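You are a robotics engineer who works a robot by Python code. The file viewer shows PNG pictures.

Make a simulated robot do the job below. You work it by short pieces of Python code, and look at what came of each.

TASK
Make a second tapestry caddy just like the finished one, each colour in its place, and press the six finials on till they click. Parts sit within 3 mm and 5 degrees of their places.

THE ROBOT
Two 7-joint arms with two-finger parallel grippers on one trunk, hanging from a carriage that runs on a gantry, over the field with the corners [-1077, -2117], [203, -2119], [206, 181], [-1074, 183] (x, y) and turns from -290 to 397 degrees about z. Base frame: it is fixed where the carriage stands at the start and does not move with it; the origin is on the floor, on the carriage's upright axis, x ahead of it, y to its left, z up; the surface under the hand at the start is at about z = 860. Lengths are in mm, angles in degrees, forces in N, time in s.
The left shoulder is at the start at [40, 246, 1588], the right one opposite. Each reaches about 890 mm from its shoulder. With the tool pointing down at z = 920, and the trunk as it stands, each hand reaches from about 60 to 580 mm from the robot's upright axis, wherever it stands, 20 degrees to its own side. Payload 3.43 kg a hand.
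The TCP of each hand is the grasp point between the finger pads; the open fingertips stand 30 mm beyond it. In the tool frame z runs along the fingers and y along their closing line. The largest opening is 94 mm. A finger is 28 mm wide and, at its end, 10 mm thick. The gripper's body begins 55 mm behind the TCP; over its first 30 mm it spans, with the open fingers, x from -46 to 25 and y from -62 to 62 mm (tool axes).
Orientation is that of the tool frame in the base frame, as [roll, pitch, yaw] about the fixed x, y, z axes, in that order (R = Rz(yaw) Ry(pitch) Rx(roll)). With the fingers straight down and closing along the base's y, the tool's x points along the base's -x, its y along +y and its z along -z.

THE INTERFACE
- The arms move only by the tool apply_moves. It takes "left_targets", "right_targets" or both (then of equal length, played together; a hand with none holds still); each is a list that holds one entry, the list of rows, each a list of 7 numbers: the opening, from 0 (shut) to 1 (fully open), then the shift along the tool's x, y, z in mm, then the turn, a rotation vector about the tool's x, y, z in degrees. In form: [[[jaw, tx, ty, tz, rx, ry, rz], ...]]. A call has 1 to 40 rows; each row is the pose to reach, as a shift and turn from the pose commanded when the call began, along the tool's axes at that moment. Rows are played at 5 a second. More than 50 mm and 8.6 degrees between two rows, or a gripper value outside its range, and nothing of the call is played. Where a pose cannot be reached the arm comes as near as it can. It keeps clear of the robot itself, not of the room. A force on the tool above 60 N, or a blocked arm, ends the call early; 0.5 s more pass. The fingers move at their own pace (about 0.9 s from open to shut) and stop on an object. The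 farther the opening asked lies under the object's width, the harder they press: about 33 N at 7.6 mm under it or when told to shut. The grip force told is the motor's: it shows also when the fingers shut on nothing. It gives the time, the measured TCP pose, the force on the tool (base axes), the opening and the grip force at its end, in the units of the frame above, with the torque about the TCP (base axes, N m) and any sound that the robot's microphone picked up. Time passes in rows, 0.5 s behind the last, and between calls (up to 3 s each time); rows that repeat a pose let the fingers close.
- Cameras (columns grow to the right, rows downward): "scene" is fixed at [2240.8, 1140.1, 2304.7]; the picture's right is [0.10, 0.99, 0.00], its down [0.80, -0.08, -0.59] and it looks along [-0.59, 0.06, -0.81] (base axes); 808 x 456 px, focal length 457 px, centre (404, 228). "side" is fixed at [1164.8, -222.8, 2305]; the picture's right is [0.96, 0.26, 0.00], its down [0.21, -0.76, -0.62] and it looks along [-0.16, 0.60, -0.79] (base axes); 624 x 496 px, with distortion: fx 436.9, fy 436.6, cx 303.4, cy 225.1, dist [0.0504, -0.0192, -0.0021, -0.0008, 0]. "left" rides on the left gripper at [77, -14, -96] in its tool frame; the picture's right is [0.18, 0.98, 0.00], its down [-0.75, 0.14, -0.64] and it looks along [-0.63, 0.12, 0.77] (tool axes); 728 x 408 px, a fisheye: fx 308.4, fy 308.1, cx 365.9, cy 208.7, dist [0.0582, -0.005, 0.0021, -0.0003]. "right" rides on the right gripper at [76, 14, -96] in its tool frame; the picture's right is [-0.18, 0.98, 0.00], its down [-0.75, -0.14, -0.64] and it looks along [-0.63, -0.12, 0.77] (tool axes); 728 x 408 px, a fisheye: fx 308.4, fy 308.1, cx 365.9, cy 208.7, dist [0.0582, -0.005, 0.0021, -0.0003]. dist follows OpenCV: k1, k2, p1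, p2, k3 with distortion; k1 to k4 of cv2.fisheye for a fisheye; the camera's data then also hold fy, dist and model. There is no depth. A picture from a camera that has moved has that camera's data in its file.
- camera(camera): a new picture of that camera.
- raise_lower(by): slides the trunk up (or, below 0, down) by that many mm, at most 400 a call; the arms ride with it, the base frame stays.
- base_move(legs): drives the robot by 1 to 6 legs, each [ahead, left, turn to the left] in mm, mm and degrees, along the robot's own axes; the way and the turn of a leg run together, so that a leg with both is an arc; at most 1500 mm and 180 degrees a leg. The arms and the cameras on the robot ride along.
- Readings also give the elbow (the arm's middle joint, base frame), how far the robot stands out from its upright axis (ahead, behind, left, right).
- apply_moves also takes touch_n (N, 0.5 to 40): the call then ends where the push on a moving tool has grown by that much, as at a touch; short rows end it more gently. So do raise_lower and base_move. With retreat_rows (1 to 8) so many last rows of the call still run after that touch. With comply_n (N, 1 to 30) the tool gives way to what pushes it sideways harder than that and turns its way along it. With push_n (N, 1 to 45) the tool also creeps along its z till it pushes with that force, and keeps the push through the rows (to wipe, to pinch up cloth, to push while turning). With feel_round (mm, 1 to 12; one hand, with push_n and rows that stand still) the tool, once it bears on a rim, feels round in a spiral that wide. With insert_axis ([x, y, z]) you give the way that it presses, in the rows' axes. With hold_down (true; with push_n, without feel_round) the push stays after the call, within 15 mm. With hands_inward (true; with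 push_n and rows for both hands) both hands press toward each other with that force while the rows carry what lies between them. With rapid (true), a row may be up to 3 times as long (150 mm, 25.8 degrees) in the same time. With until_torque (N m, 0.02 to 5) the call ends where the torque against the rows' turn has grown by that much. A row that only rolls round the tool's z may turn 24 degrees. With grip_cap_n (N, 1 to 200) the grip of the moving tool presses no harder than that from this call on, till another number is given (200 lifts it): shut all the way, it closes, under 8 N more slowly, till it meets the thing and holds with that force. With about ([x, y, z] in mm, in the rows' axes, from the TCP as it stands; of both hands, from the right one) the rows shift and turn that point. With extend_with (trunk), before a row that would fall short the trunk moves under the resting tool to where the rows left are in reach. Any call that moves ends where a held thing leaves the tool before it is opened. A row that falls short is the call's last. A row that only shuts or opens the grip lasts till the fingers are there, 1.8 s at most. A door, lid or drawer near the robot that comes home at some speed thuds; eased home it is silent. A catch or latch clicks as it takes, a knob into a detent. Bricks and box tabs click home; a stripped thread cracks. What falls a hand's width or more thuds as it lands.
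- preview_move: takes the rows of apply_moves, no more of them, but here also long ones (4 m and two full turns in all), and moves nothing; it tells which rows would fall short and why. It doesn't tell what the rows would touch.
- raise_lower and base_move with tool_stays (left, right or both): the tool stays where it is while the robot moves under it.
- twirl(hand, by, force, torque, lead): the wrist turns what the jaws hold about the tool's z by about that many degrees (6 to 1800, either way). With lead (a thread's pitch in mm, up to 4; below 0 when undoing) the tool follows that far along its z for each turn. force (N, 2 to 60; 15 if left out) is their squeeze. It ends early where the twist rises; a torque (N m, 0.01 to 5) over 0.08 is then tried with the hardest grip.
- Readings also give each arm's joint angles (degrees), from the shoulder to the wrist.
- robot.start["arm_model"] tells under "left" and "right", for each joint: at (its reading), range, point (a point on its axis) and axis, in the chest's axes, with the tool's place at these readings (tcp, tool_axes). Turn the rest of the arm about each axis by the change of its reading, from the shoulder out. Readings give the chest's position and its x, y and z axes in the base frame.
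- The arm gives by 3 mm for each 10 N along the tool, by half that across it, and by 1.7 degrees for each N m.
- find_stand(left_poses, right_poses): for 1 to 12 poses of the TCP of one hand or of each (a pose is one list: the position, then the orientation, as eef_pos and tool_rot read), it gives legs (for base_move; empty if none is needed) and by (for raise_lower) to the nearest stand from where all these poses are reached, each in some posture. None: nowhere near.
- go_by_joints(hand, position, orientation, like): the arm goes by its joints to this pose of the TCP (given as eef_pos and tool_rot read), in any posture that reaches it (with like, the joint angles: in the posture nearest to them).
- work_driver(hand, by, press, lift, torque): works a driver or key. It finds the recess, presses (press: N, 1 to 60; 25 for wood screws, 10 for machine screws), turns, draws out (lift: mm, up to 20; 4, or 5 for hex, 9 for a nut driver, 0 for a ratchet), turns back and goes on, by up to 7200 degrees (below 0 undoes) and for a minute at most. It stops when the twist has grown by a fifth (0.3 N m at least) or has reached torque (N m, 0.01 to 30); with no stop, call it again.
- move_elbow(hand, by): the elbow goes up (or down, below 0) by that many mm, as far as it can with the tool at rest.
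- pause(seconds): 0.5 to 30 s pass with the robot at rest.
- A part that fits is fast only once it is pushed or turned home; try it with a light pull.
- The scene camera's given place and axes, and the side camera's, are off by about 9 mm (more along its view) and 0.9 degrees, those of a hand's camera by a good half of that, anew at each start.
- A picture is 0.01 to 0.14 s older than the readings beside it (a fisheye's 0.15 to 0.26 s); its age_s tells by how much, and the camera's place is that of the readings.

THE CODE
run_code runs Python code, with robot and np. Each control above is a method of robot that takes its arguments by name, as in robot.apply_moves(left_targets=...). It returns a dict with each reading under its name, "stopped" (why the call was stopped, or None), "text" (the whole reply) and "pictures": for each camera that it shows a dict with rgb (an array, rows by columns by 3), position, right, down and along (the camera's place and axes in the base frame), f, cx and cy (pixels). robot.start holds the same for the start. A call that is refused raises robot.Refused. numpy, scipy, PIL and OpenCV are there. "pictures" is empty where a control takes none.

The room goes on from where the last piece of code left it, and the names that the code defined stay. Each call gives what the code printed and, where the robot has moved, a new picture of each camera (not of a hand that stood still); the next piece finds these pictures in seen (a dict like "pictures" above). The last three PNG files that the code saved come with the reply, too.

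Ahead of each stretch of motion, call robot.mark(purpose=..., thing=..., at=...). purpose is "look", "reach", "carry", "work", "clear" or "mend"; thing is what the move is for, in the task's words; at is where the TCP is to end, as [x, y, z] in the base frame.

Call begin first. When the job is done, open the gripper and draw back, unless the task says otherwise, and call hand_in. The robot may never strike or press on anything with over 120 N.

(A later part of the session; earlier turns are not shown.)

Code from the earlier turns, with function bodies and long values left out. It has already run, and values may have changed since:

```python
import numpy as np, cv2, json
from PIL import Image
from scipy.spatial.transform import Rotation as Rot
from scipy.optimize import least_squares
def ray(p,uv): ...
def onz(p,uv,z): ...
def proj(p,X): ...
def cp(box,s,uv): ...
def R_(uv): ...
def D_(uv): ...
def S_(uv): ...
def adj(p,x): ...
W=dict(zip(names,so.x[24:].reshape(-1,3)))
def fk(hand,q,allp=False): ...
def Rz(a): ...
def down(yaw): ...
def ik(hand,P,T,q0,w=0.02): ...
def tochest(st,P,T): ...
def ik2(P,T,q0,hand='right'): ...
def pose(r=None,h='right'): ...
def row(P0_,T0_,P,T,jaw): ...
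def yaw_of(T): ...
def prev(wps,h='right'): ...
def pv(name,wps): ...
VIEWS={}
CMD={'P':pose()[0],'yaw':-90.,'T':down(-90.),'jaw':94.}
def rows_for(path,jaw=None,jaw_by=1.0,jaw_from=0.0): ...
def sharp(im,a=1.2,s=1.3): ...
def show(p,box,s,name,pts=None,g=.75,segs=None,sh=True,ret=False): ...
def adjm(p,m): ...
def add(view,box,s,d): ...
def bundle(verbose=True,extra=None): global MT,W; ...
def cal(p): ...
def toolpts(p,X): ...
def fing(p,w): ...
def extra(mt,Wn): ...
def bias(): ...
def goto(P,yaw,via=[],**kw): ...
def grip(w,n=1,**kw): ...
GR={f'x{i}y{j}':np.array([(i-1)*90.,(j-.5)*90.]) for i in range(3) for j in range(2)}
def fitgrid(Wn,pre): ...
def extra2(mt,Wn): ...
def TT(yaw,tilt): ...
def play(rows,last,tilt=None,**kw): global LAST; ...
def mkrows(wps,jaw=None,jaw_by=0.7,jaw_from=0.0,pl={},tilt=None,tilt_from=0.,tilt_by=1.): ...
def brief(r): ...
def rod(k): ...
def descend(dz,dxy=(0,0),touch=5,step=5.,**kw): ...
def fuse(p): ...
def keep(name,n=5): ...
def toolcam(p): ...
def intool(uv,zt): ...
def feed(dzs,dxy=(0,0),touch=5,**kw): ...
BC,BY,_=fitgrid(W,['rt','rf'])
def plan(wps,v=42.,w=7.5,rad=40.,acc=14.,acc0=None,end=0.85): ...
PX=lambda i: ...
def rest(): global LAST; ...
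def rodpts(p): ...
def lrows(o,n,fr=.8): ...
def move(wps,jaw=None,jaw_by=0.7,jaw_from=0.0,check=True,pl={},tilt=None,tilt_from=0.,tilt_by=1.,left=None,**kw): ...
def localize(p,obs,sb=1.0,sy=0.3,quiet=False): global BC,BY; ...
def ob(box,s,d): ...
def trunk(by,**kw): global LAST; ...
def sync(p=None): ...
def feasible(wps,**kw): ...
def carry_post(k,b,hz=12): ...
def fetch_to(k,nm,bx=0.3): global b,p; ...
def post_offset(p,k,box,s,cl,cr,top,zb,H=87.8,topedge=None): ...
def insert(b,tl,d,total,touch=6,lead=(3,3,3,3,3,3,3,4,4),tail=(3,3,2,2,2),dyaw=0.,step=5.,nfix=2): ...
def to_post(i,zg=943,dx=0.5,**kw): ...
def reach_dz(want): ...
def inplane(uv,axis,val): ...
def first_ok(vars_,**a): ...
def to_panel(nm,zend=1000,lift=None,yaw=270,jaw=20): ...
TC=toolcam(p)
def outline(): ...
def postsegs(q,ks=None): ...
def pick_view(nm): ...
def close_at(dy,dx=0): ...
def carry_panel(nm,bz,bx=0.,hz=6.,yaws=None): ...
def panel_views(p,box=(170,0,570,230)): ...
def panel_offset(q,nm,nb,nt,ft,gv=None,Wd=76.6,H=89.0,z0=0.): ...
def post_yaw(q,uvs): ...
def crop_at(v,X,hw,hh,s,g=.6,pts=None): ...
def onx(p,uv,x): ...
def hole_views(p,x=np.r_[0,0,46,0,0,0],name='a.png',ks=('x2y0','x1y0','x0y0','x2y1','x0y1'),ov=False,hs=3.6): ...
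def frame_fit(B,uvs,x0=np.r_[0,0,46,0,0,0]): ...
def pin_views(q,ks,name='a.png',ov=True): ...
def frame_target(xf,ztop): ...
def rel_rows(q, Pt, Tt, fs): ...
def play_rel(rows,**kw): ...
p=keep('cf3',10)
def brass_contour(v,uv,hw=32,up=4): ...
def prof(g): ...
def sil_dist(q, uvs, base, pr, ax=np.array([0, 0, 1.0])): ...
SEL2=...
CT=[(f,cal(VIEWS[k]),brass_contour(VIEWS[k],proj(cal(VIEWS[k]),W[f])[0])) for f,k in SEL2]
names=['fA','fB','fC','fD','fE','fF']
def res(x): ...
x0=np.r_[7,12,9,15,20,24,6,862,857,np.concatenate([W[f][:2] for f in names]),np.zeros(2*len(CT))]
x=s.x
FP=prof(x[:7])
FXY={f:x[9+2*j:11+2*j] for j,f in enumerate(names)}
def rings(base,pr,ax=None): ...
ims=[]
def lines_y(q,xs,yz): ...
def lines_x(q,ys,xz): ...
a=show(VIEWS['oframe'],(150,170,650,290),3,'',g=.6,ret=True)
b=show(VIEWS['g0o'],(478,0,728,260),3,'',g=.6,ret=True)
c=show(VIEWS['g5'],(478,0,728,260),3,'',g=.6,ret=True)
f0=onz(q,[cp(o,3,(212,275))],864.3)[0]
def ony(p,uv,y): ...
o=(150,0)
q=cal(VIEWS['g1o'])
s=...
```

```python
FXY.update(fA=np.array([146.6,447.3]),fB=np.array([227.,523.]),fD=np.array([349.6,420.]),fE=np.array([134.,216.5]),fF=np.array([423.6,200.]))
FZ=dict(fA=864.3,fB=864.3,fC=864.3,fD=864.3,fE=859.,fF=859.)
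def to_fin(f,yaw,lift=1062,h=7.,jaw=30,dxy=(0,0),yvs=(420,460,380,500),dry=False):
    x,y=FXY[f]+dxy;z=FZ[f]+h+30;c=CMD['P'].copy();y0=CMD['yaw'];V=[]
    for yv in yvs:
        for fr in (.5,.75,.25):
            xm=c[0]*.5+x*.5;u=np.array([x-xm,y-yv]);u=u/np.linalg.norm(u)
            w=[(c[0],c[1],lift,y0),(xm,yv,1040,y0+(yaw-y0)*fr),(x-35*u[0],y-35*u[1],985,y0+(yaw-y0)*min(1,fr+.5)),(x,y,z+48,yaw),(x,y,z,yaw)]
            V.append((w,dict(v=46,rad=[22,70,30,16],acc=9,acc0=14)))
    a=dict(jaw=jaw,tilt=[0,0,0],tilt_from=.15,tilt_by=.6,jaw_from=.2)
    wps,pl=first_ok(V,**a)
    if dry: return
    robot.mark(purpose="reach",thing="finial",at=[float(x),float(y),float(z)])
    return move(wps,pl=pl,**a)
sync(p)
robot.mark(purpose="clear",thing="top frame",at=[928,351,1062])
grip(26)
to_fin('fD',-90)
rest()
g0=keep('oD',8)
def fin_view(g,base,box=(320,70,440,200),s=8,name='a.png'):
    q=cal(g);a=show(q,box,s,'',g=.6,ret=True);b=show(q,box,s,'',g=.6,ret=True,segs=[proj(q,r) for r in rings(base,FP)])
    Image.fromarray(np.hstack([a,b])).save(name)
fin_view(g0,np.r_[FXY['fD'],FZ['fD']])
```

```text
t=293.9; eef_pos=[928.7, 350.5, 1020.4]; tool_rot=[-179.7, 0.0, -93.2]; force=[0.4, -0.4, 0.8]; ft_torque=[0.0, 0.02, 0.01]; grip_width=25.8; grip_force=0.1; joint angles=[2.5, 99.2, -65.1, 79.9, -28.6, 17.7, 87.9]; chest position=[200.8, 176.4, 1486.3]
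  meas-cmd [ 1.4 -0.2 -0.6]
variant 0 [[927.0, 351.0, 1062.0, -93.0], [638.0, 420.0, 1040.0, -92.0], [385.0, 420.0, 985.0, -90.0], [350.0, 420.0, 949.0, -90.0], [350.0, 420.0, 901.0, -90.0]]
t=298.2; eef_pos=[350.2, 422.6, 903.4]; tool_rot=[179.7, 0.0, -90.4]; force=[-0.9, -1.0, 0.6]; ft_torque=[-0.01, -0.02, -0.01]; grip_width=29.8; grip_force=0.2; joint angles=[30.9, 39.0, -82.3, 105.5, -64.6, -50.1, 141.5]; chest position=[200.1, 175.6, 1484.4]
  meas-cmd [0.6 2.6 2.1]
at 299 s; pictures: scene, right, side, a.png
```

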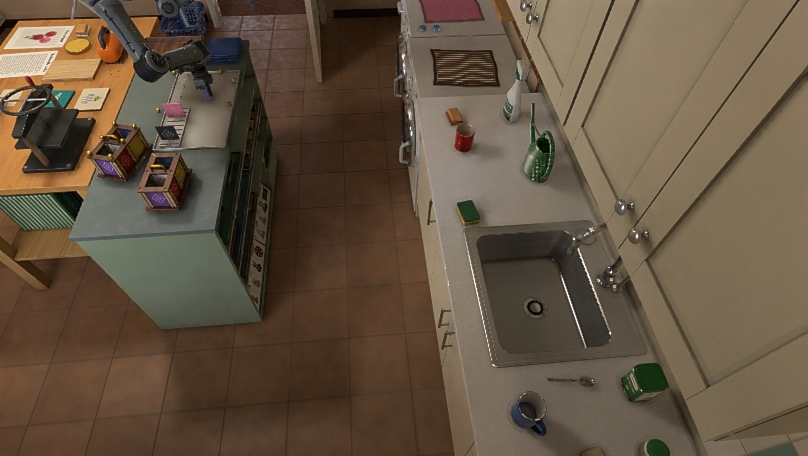

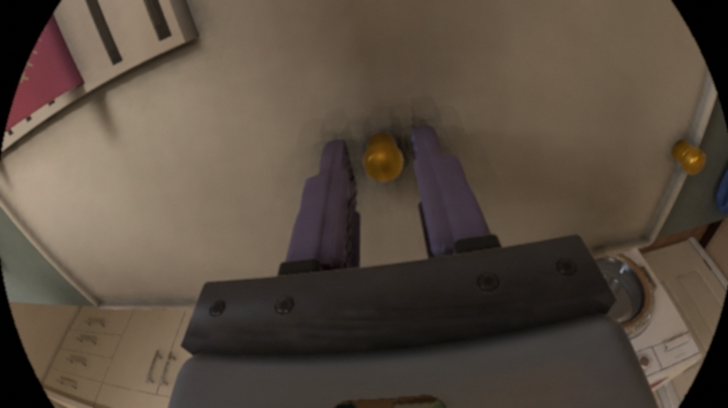

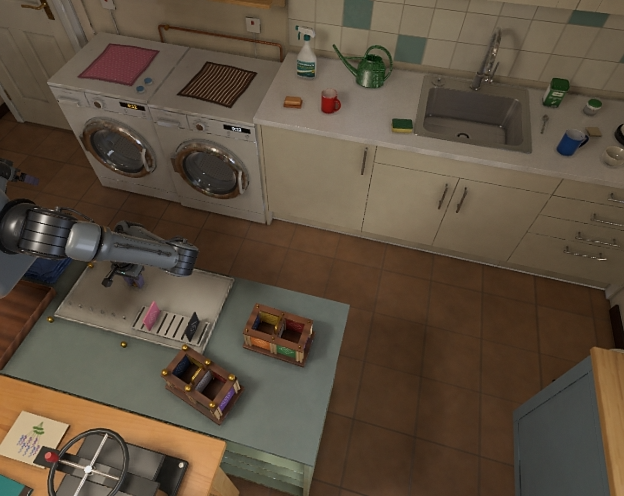

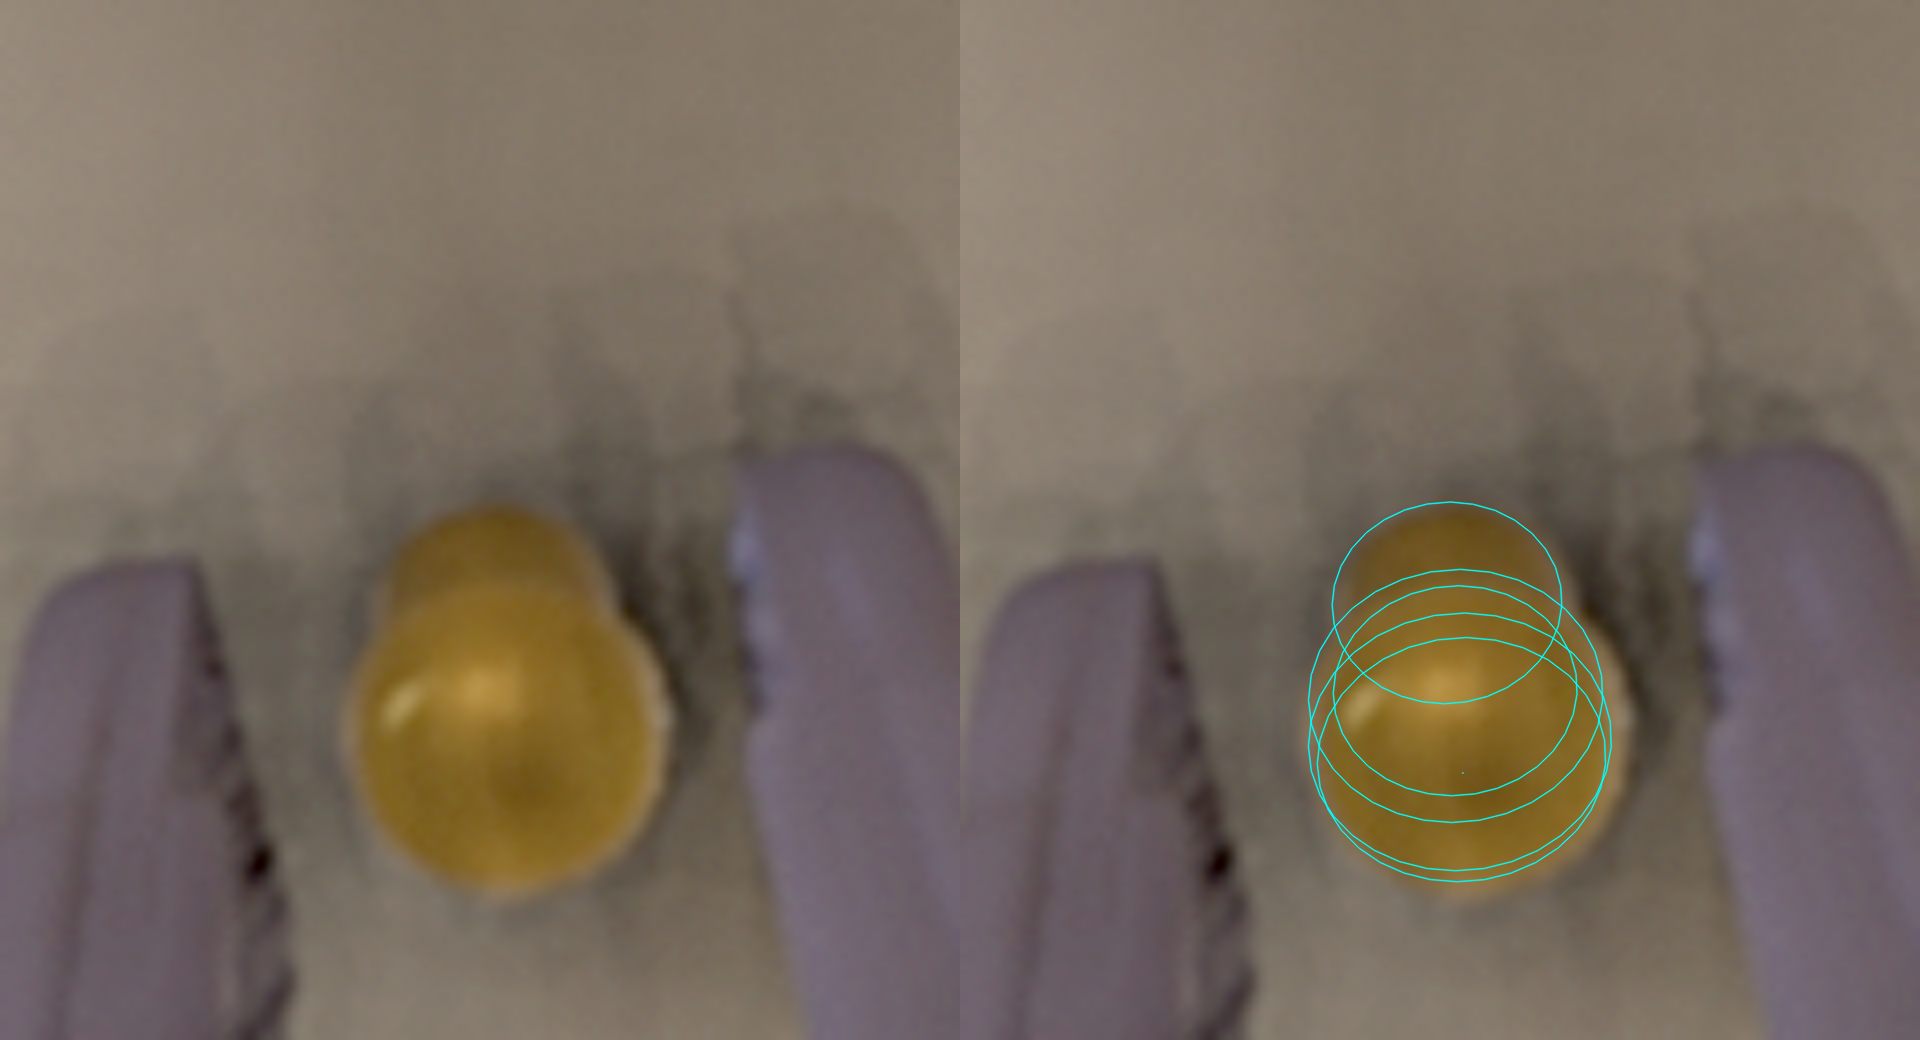

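```python
def brass_contour(v,uv,hw=36,up=4,th=.36):
    x0=int(np.clip(uv[0]-hw,0,728-2*hw));y0=int(np.clip(uv[1]-hw,0,408-2*hw))
    c=cv2.resize(v['rgb'][y0:y0+2*hw,x0:x0+2*hw],None,fx=up,fy=up,interpolation=cv2.INTER_CUBIC).astype(float)+1
    s=(c[...,0]-c[...,2])/(c[...,0]+c[...,2]);s=cv2.GaussianBlur(s,(0,0),2)
    m=(s>th).astype(np.uint8)
    cs_,_=cv2.findContours(m,cv2.RETR_EXTERNAL,cv2.CHAIN_APPROX_NONE);k=max(cs_,key=cv2.contourArea)[:,0,:].astype(float)
    ok=(k.min(1)>2)&(k.max(1)<2*hw*up-3)
    return (k[ok][::4]+.5)/up-.5+[x0,y0]
def prof2(g):
    rn,rh,zc,c=g;a=np.linspace(-np.arccos(min(rn/rh,1)),np.pi/2-.01,9)
    return np.array([(rn,0)]+[(rh*np.cos(t),zc+c*np.sin(t)) for t in a])
CT2=[('fD',cal(g0),brass_contour(g0,(383,157)))]+[(f,cal(VIEWS[k]),brass_contour(VIEWS[k],proj(cal(VIEWS[k]),W[f])[0],hw=32,th=.37)) for f,k in [('fC','oframe'),('fD','oframe'),('fD','g5'),('fD','g4'),('fC','g5'),('fB','g0o')]]
def res(x):
    pr=prof2(x[:4])
    return np.concatenate([sil_dist(q,uv,np.r_[FXY[f]+x[4+2*i:6+2*i],864.3],pr)/(.15 if i==0 else .3) for i,(f,q,uv) in enumerate(CT2)])
s=least_squares(res,np.r_[7,9,15,5.5,np.zeros(2*len(CT2))],loss='soft_l1');print(s.x.round(2),np.sqrt(np.mean(s.fun**2)))
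FP=prof2(s.x[:4]);base=np.r_[FXY['fD']+s.x[4:6],864.3]
print('foot in tool',(g0['T'].T@(base-g0['P'])).round(2))
fin_view(g0,base)
```

```text
[ 7.49  9.44 14.85  7.49 -0.62  0.82  0.14  0.78 -0.39  0.64 -0.57 -0.48
  0.38 -0.6  -1.   -0.15  0.35  0.22] 1.3347939562279614
foot in tool [ 1.57  1.08 38.96]
at 299 s; pictures: a.png
```

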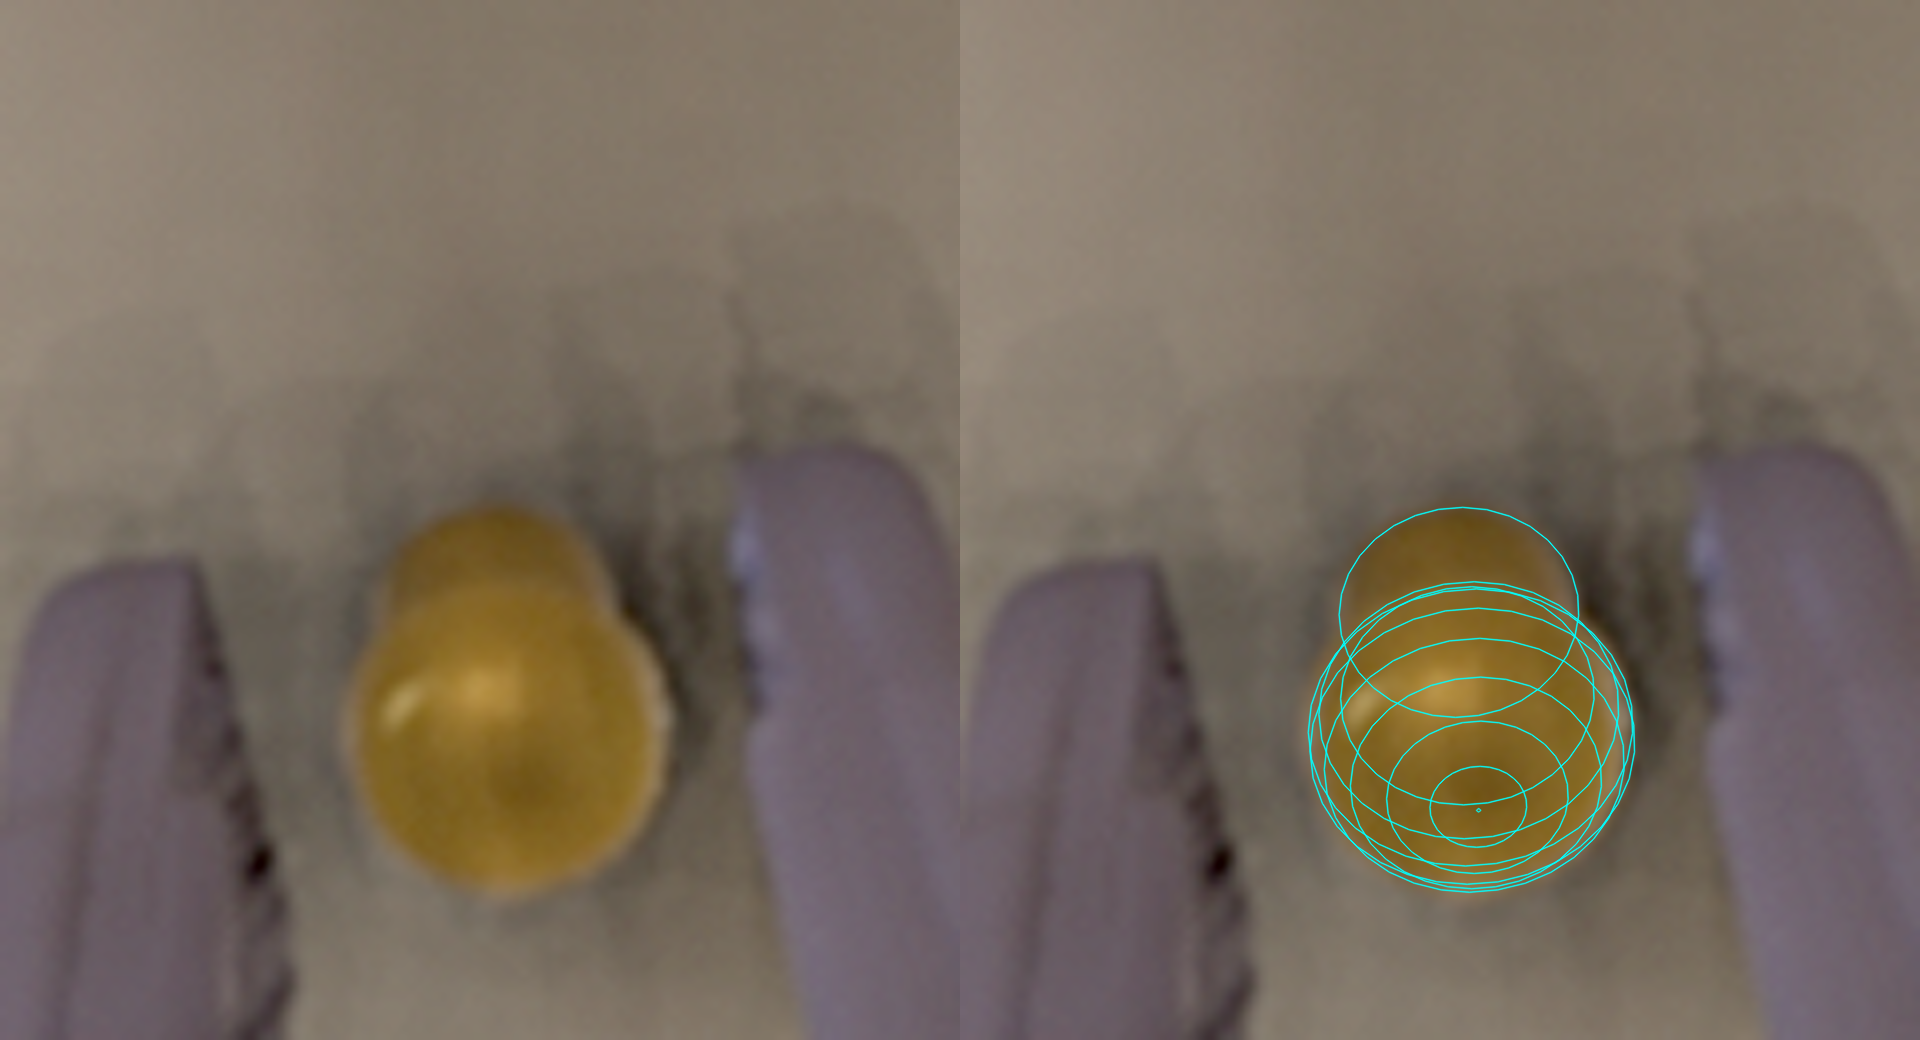

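```python
def close_fin(ft,zt=36.,y0=.45,x0=0.):
    d=np.array([ft[0]-x0,ft[1]-y0,ft[2]-zt]);j=CMD['jaw'];Pn=CMD['P']+CMD['T']@d
    return play([row(CMD['P'],CMD['T'],Pn,CMD['T'],w) for w in (j-4,j-4,j-12,0,0)],np.r_[Pn,CMD['yaw']])
close_fin(g0['T'].T@(base-g0['P']))
rest()
g1=keep('gD',8)
print('foot in tool if unmoved',(g1['T'].T@(base-g1['P'])).round(2))
fin_view(g1,base)
```

```text
t=300.6; eef_pos=[350.3, 420.7, 900.6]; tool_rot=[179.7, 0.2, -90.2]; force=[-0.7, -0.3, 0.8]; ft_torque=[-0.02, -0.02, -0.02]; grip_width=16.9; grip_force=30.0; joint angles=[30.6, 39.0, -82.6, 105.3, -63.7, -50.2, 140.7]; chest position=[200.1, 175.6, 1484.4]
  meas-cmd [1.3 2.3 2.3]
foot in tool if unmoved [ 0.59  0.47 36.39]
at 301 s; pictures: scene, right, side, a.png
```

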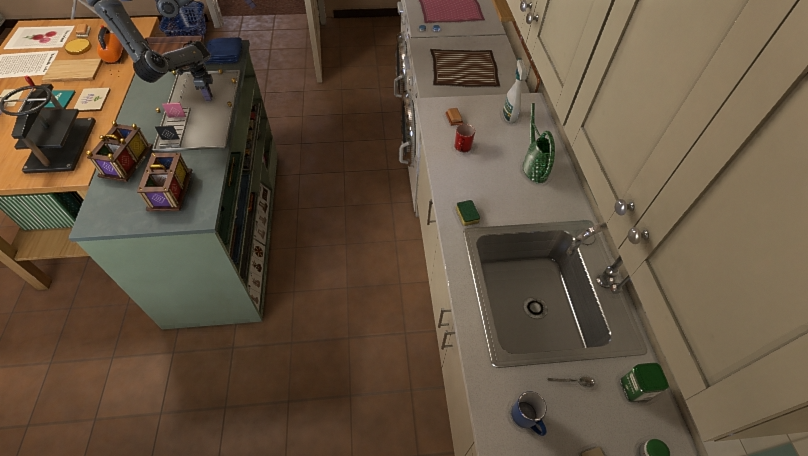

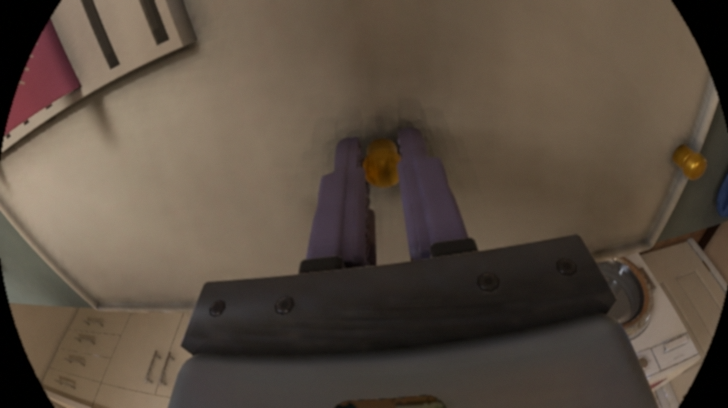

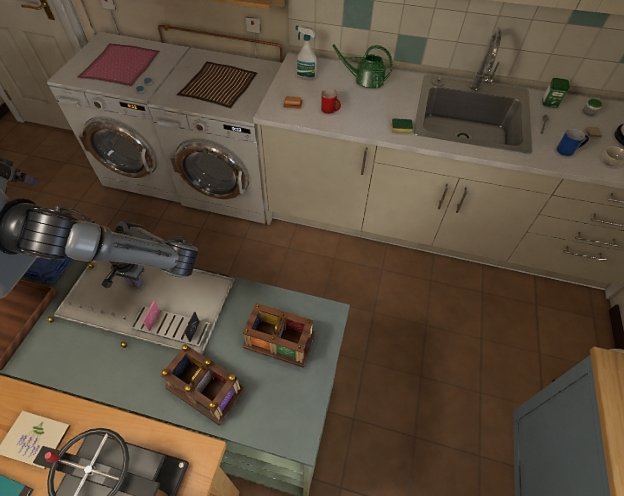

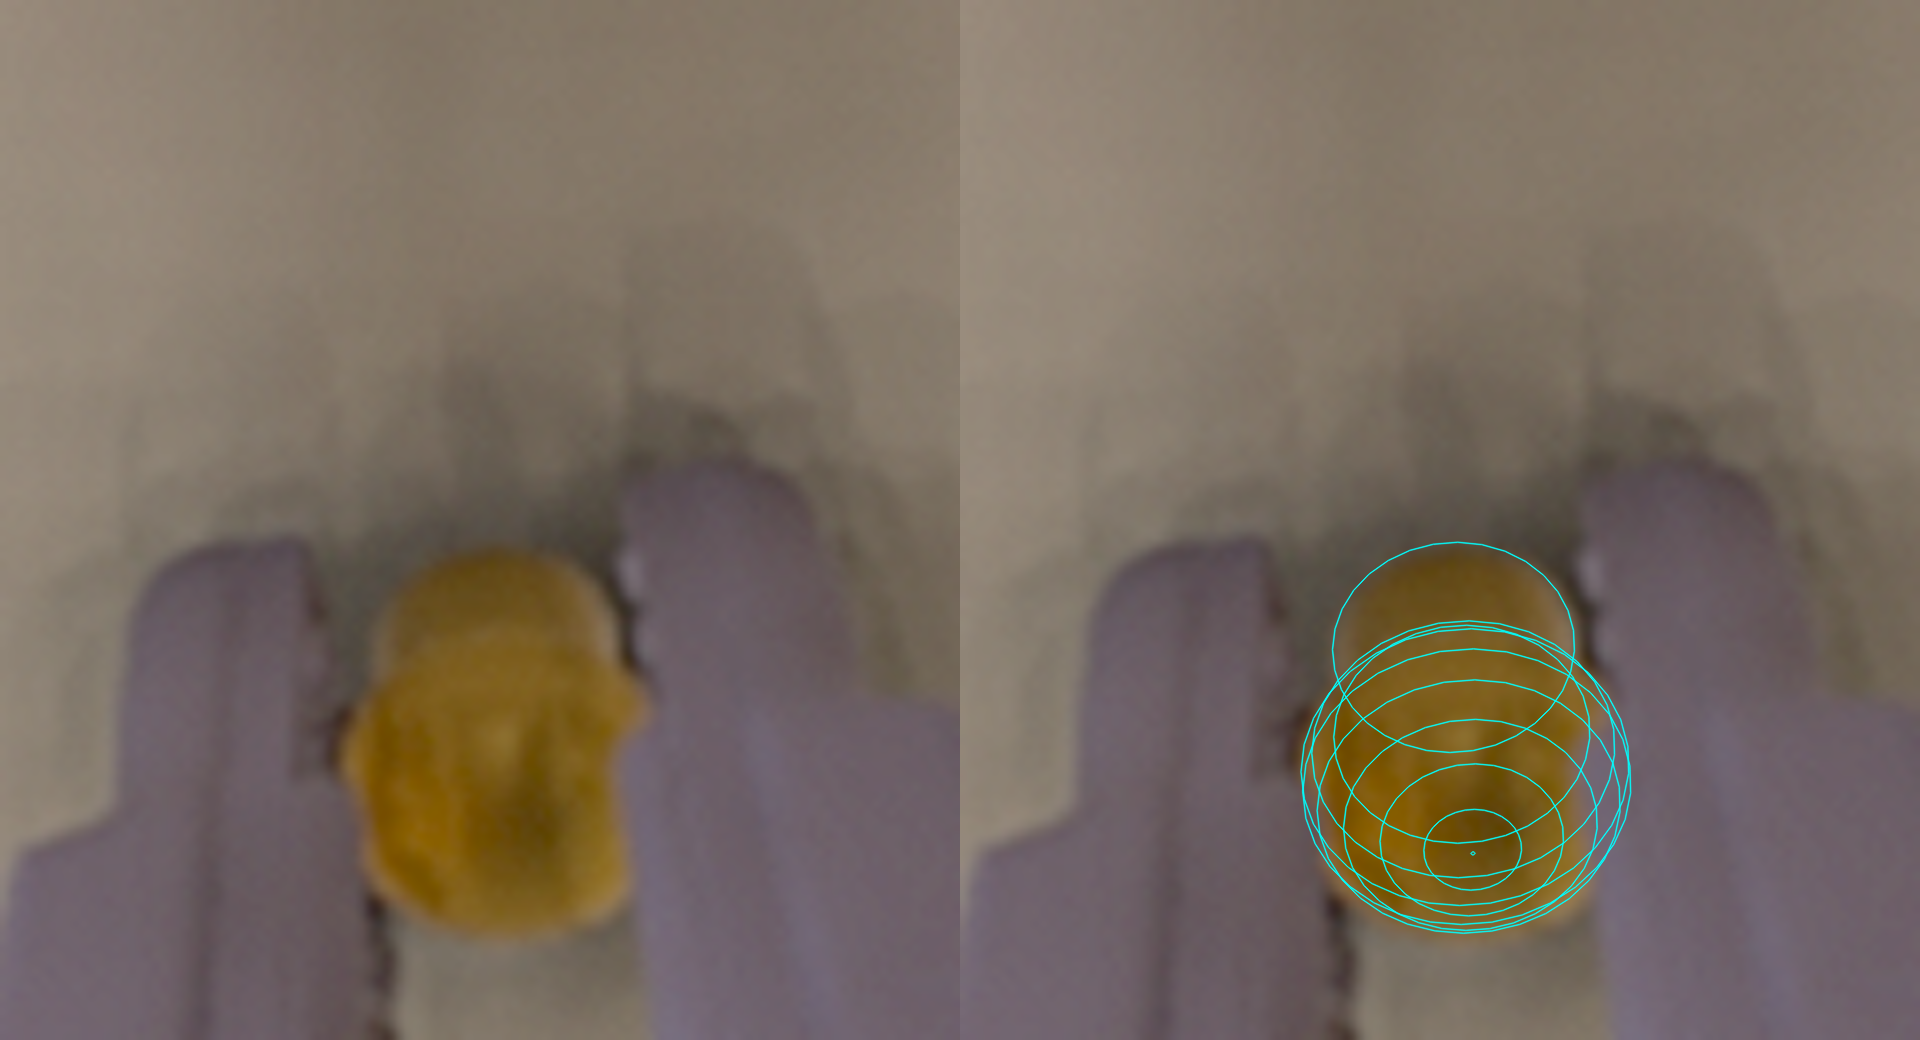

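```python
def carry_fin(k,b,yaws=(270,),gap=16.,yvs=(420,460,380,500),dry=False,lift=975):
    c=CMD['P'].copy();y0=CMD['yaw'];V=[];r=rod(k)
    for yb in yaws:
      yaw=yb+BY;yaw=y0+(yaw-y0+180)%360-180;tg=np.r_[r,986+gap]-down(yaw)@b
      for yv in yvs:
        for f in (.5,.25,.75):
            zc=1063 if k[1]!='0' else 1052;xm=c[0]*.5+tg[0]*.5
            w=[(c[0],c[1],lift,y0),(xm,yv,zc-8,y0+(yaw-y0)*f),(tg[0]-70,tg[1]*.8+yv*.2,zc+2,yaw),(tg[0],tg[1],zc,yaw),(tg[0],tg[1],tg[2],yaw)]
            V.append((w,dict(v=46,rad=[40,70,30,13],acc=7,acc0=9)))
    wps,pl=first_ok(V)
    if dry: return
    robot.mark(purpose="carry",thing="finial onto its rod",at=[float(r[0]),float(r[1]),float(974+b[2])])
    return move(wps,pl=pl)
def fin_fit(g,b0,fix=None):
    uv=brass_contour(g,(382,160),hw=30);u=proj(TC,b0-[0,0,15])[0]
    return uv
b=np.array([.4,.5,36.4])
carry_fin('x2y0',b)
rest()
p=keep('hD',10)
def hover_views(p,b,box=(130,0,728,270),s=3):
    q=cal(p);bx=(345,100,415,195)
    a=show(q,bx,12,'',g=.55,ret=True);c=show(q,bx,12,'',g=.55,ret=True,segs=[proj(TC,b+(r*[1,1,-1])) for r in rings(np.zeros(3),FP[[0,3,5]])],pts=proj(q,[np.r_[rod(k),983.6] for k in GR]))
    Image.fromarray(np.hstack([a,c])).save('a.png')
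    show(q,box,s,'b.png',g=.6,pts=proj(q,[np.r_[rod(k),983.6] for k in GR]))
hover_views(p,b)
```

```text
variant 0 [[349.0, 418.0, 975.0, -90.0], [682.0, 420.0, 1055.0, -92.0], [945.0, 326.0, 1065.0, -93.0], [1015.0, 303.0, 1063.0, -93.0], [1015.0, 303.0, 1038.0, -93.0]]
t=306.0; eef_pos=[1017.1, 302.4, 1038.2]; tool_rot=[-180.0, 0.2, -93.3]; force=[0.2, -0.5, -0.8]; ft_torque=[0.04, -0.03, -0.02]; grip_width=16.9; grip_force=30.1; joint angles=[27.6, 94.8, -90.2, 58.9, -32.4, 31.5, 75.0]; chest position=[200.0, 175.7, 1484.4]
  meas-cmd [ 1.6 -0.3 -0.2]
at 306 s; pictures: scene, right, side, a.png, b.png
```

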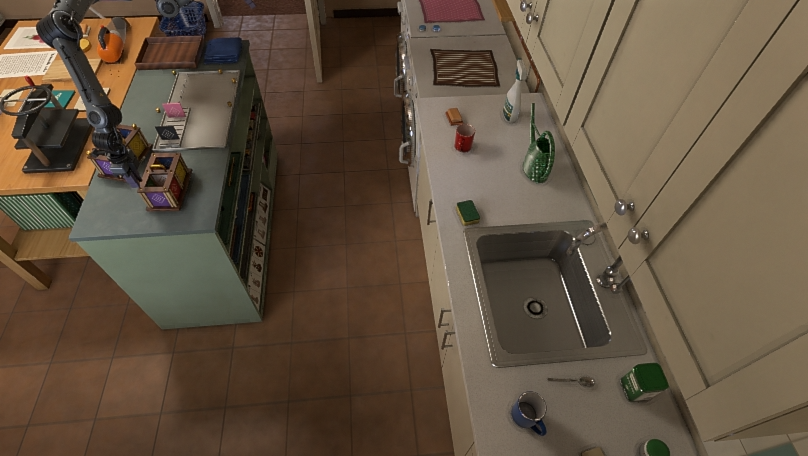

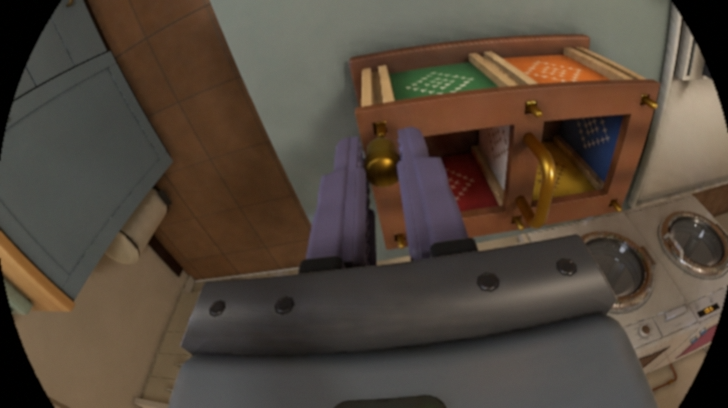

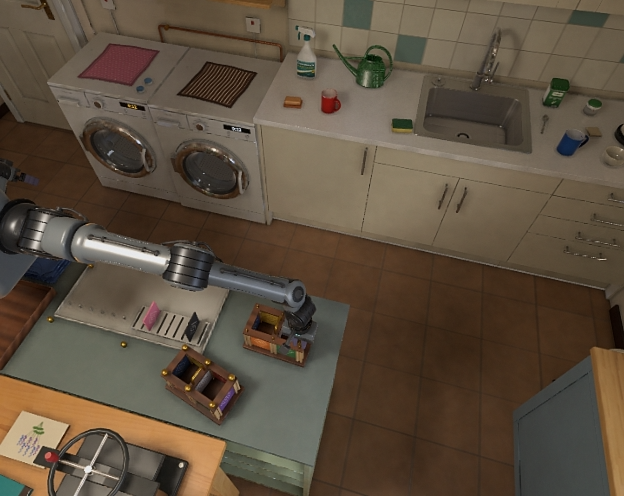

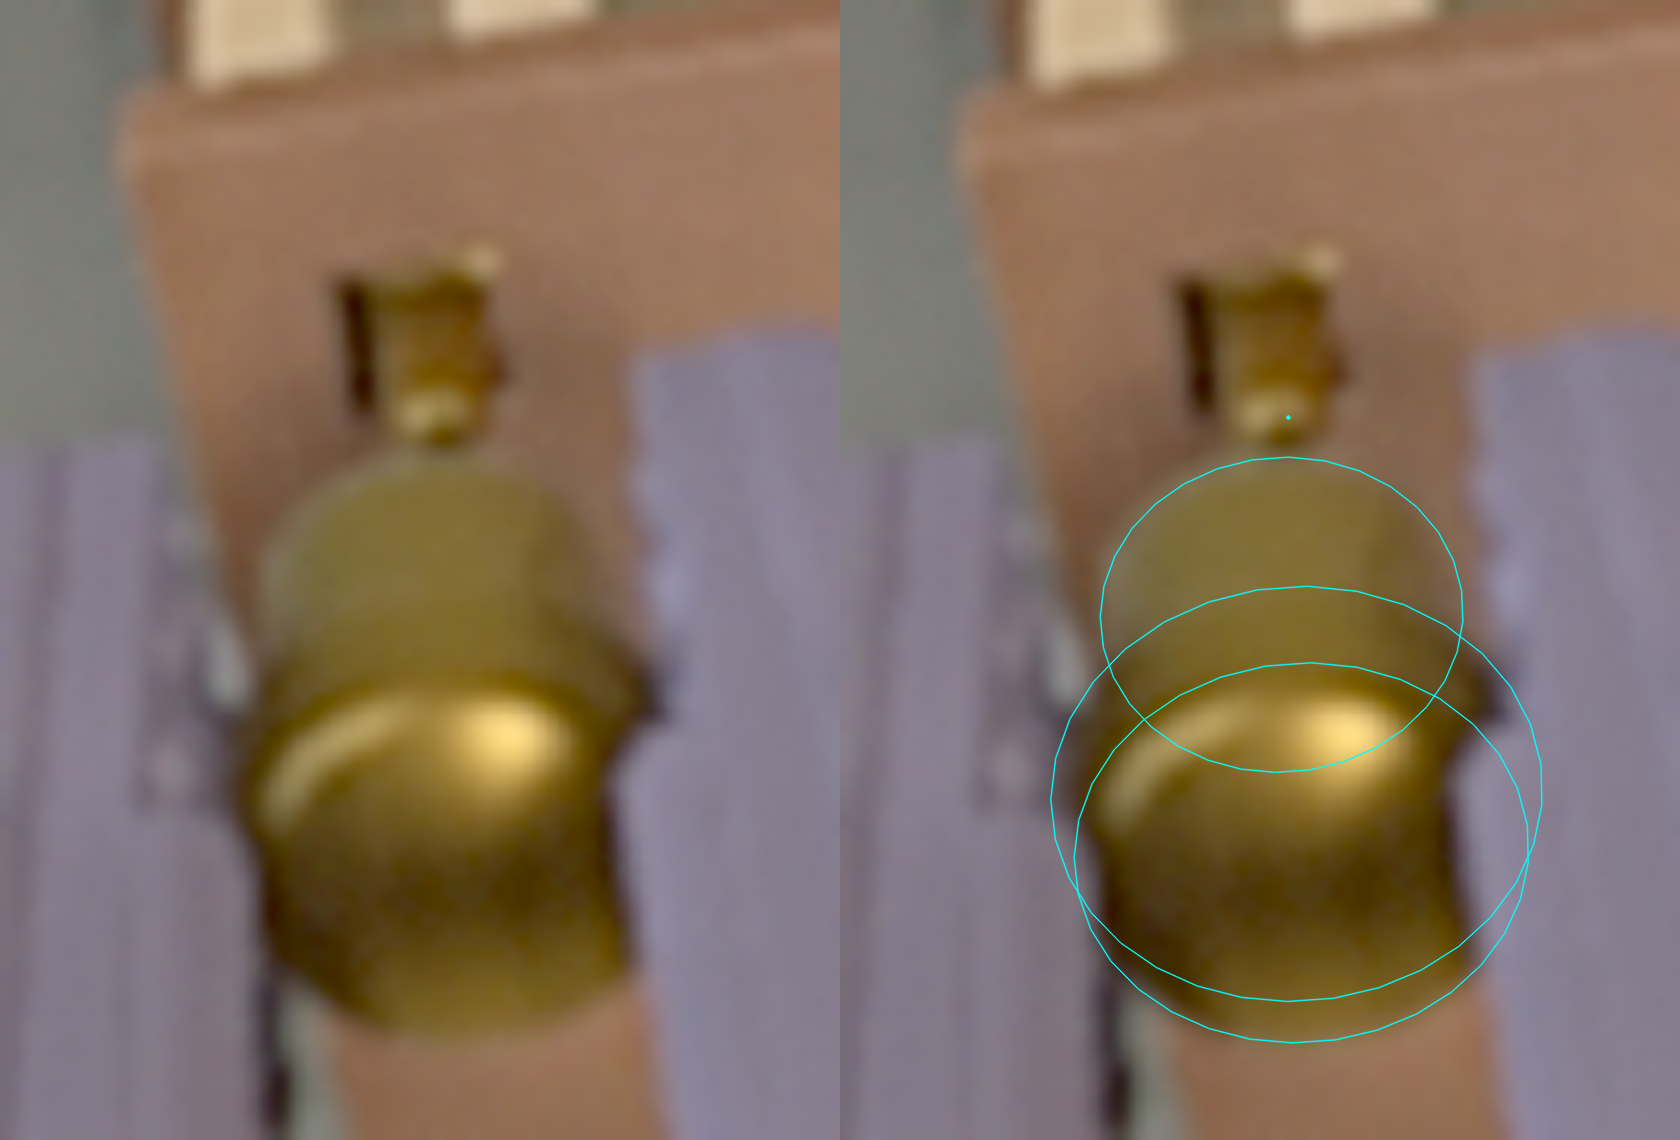

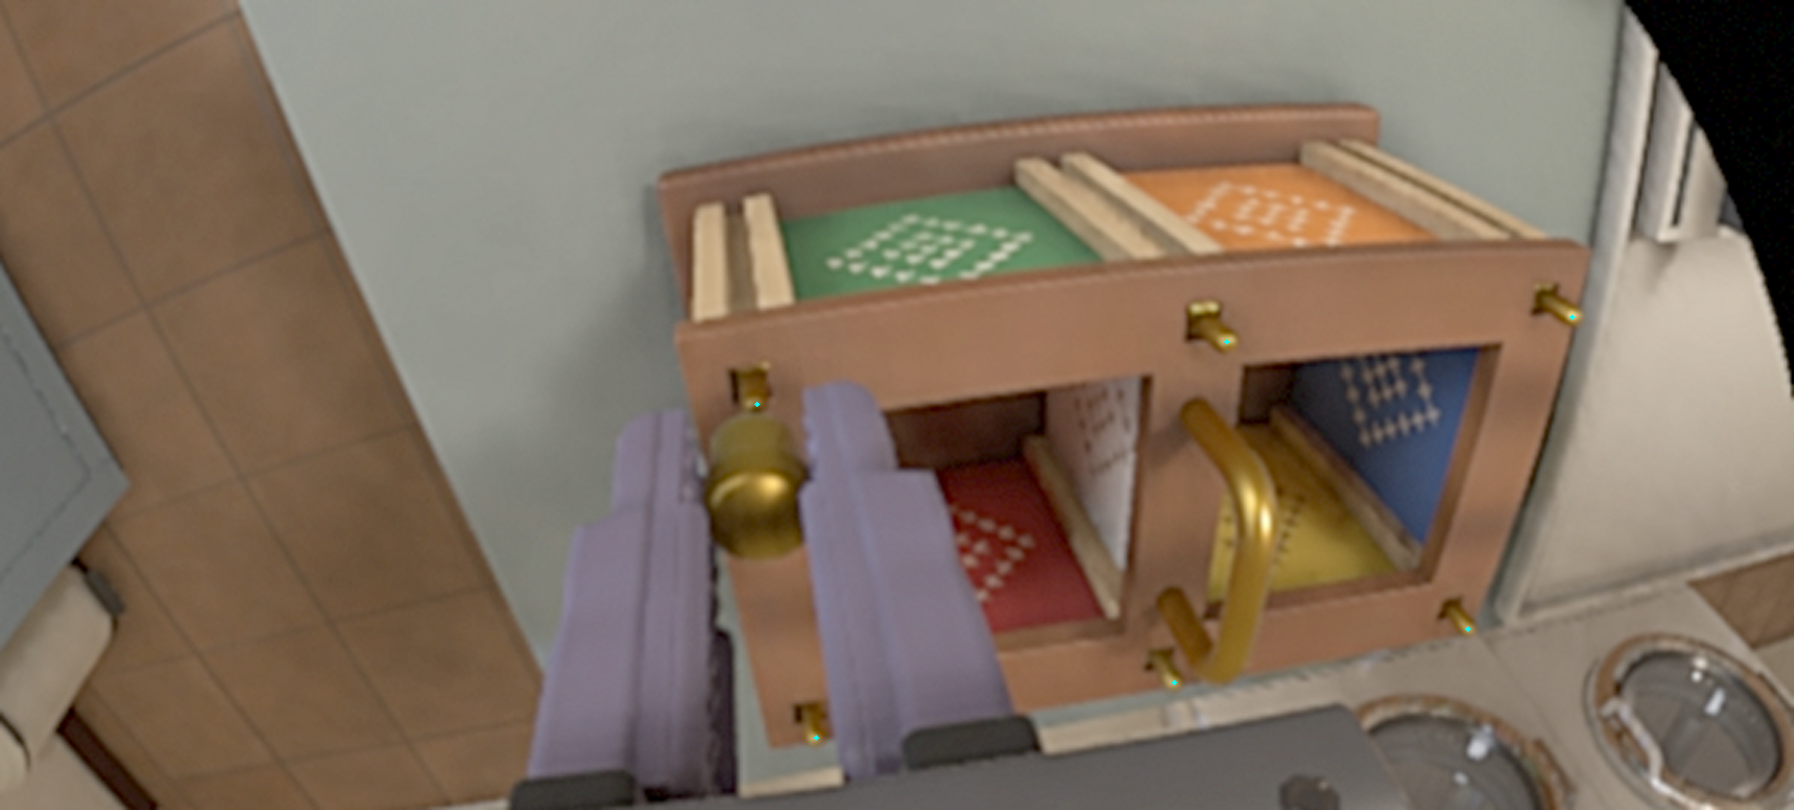

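```python
o=(130,0)
obs=ob(o,3,{'tx1y0':(1226,340),'tx0y0':(1572,315),'tx2y1':(815,736),'tx1y1':(1173,681),'tx0y1':(1466,627)})+ob((345,100),12,{'tx2y0':(441,412)})
q=localize(p,obs,sb=2)
b=np.array([.45,.35,36.4])
def fin_down(q,k,b,zend,steps,touch,lev=1.,**kw):
    Tt=q['T']@Rot.from_rotvec(lev*Rot.from_matrix(q['T'].T@down(yaw_of(q['T']))).as_rotvec()).as_matrix()
    Pt=np.r_[rod(k),zend]-Tt@b;print('foot off',(q['P']+q['T']@b-np.r_[rod(k),986]).round(2))
    dz=np.cumsum(steps);dz=dz/dz[-1]
    r=play_rel(rel_rows(q,Pt,Tt,[(min(1,(i+1)/2),f) for i,f in enumerate(dz)]),touch_n=touch,**kw)
    P,T=pose();print('foot now',(P+T@b-np.r_[rod(k),0]).round(1));return r
r=fin_down(q,'x2y0',b,971,[3,4,4,3,2,2,2,2,2,2,2,2,1],5)
rest()
p=keep('iD',8);hover_views(p,b)
```

```text
pose fix [-0.    0.01  0.02  0.02  0.01 -0.  ] base shift [ 0.17 -0.34 -0.  ] -> [927.6 351.7] -3.07 resid px [-0.2 -0.1 -0.2  0.  -0.1  0.1  0.1  0.   0.4  0.2  0.1 -0.1]
foot off [ 1.04  0.21 15.73]
t=309.3; eef_pos=[1016.3, 302.1, 1013.2]; tool_rot=[179.9, -0.3, -93.2]; force=[0.7, 0.3, 0.9]; ft_torque=[0.03, 0.03, 0.01]; grip_width=16.9; grip_force=29.5; joint angles=[26.2, 90.9, -91.4, 55.1, -30.0, 32.1, 76.3]; chest position=[200.1, 175.6, 1484.3]
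  >> stopped in row 12 (right hand): the force on the tool changed by as much as was asked; the commanded pose now lies on the row's line, as far along as the tool got ['heard: snap', "stopped in row 12 (right hand): the force on the tool changed by as much as was asked; the commanded pose now lies on the row's line, as far along as the tool got"]
  (command reset to the measured place; was off by [ 1.9 -0.4  5.5] )
foot now [ 8.000e-01 -5.000e-01  9.768e+02]
at 310 s; pictures: scene, right, side, a.png, b.png
```

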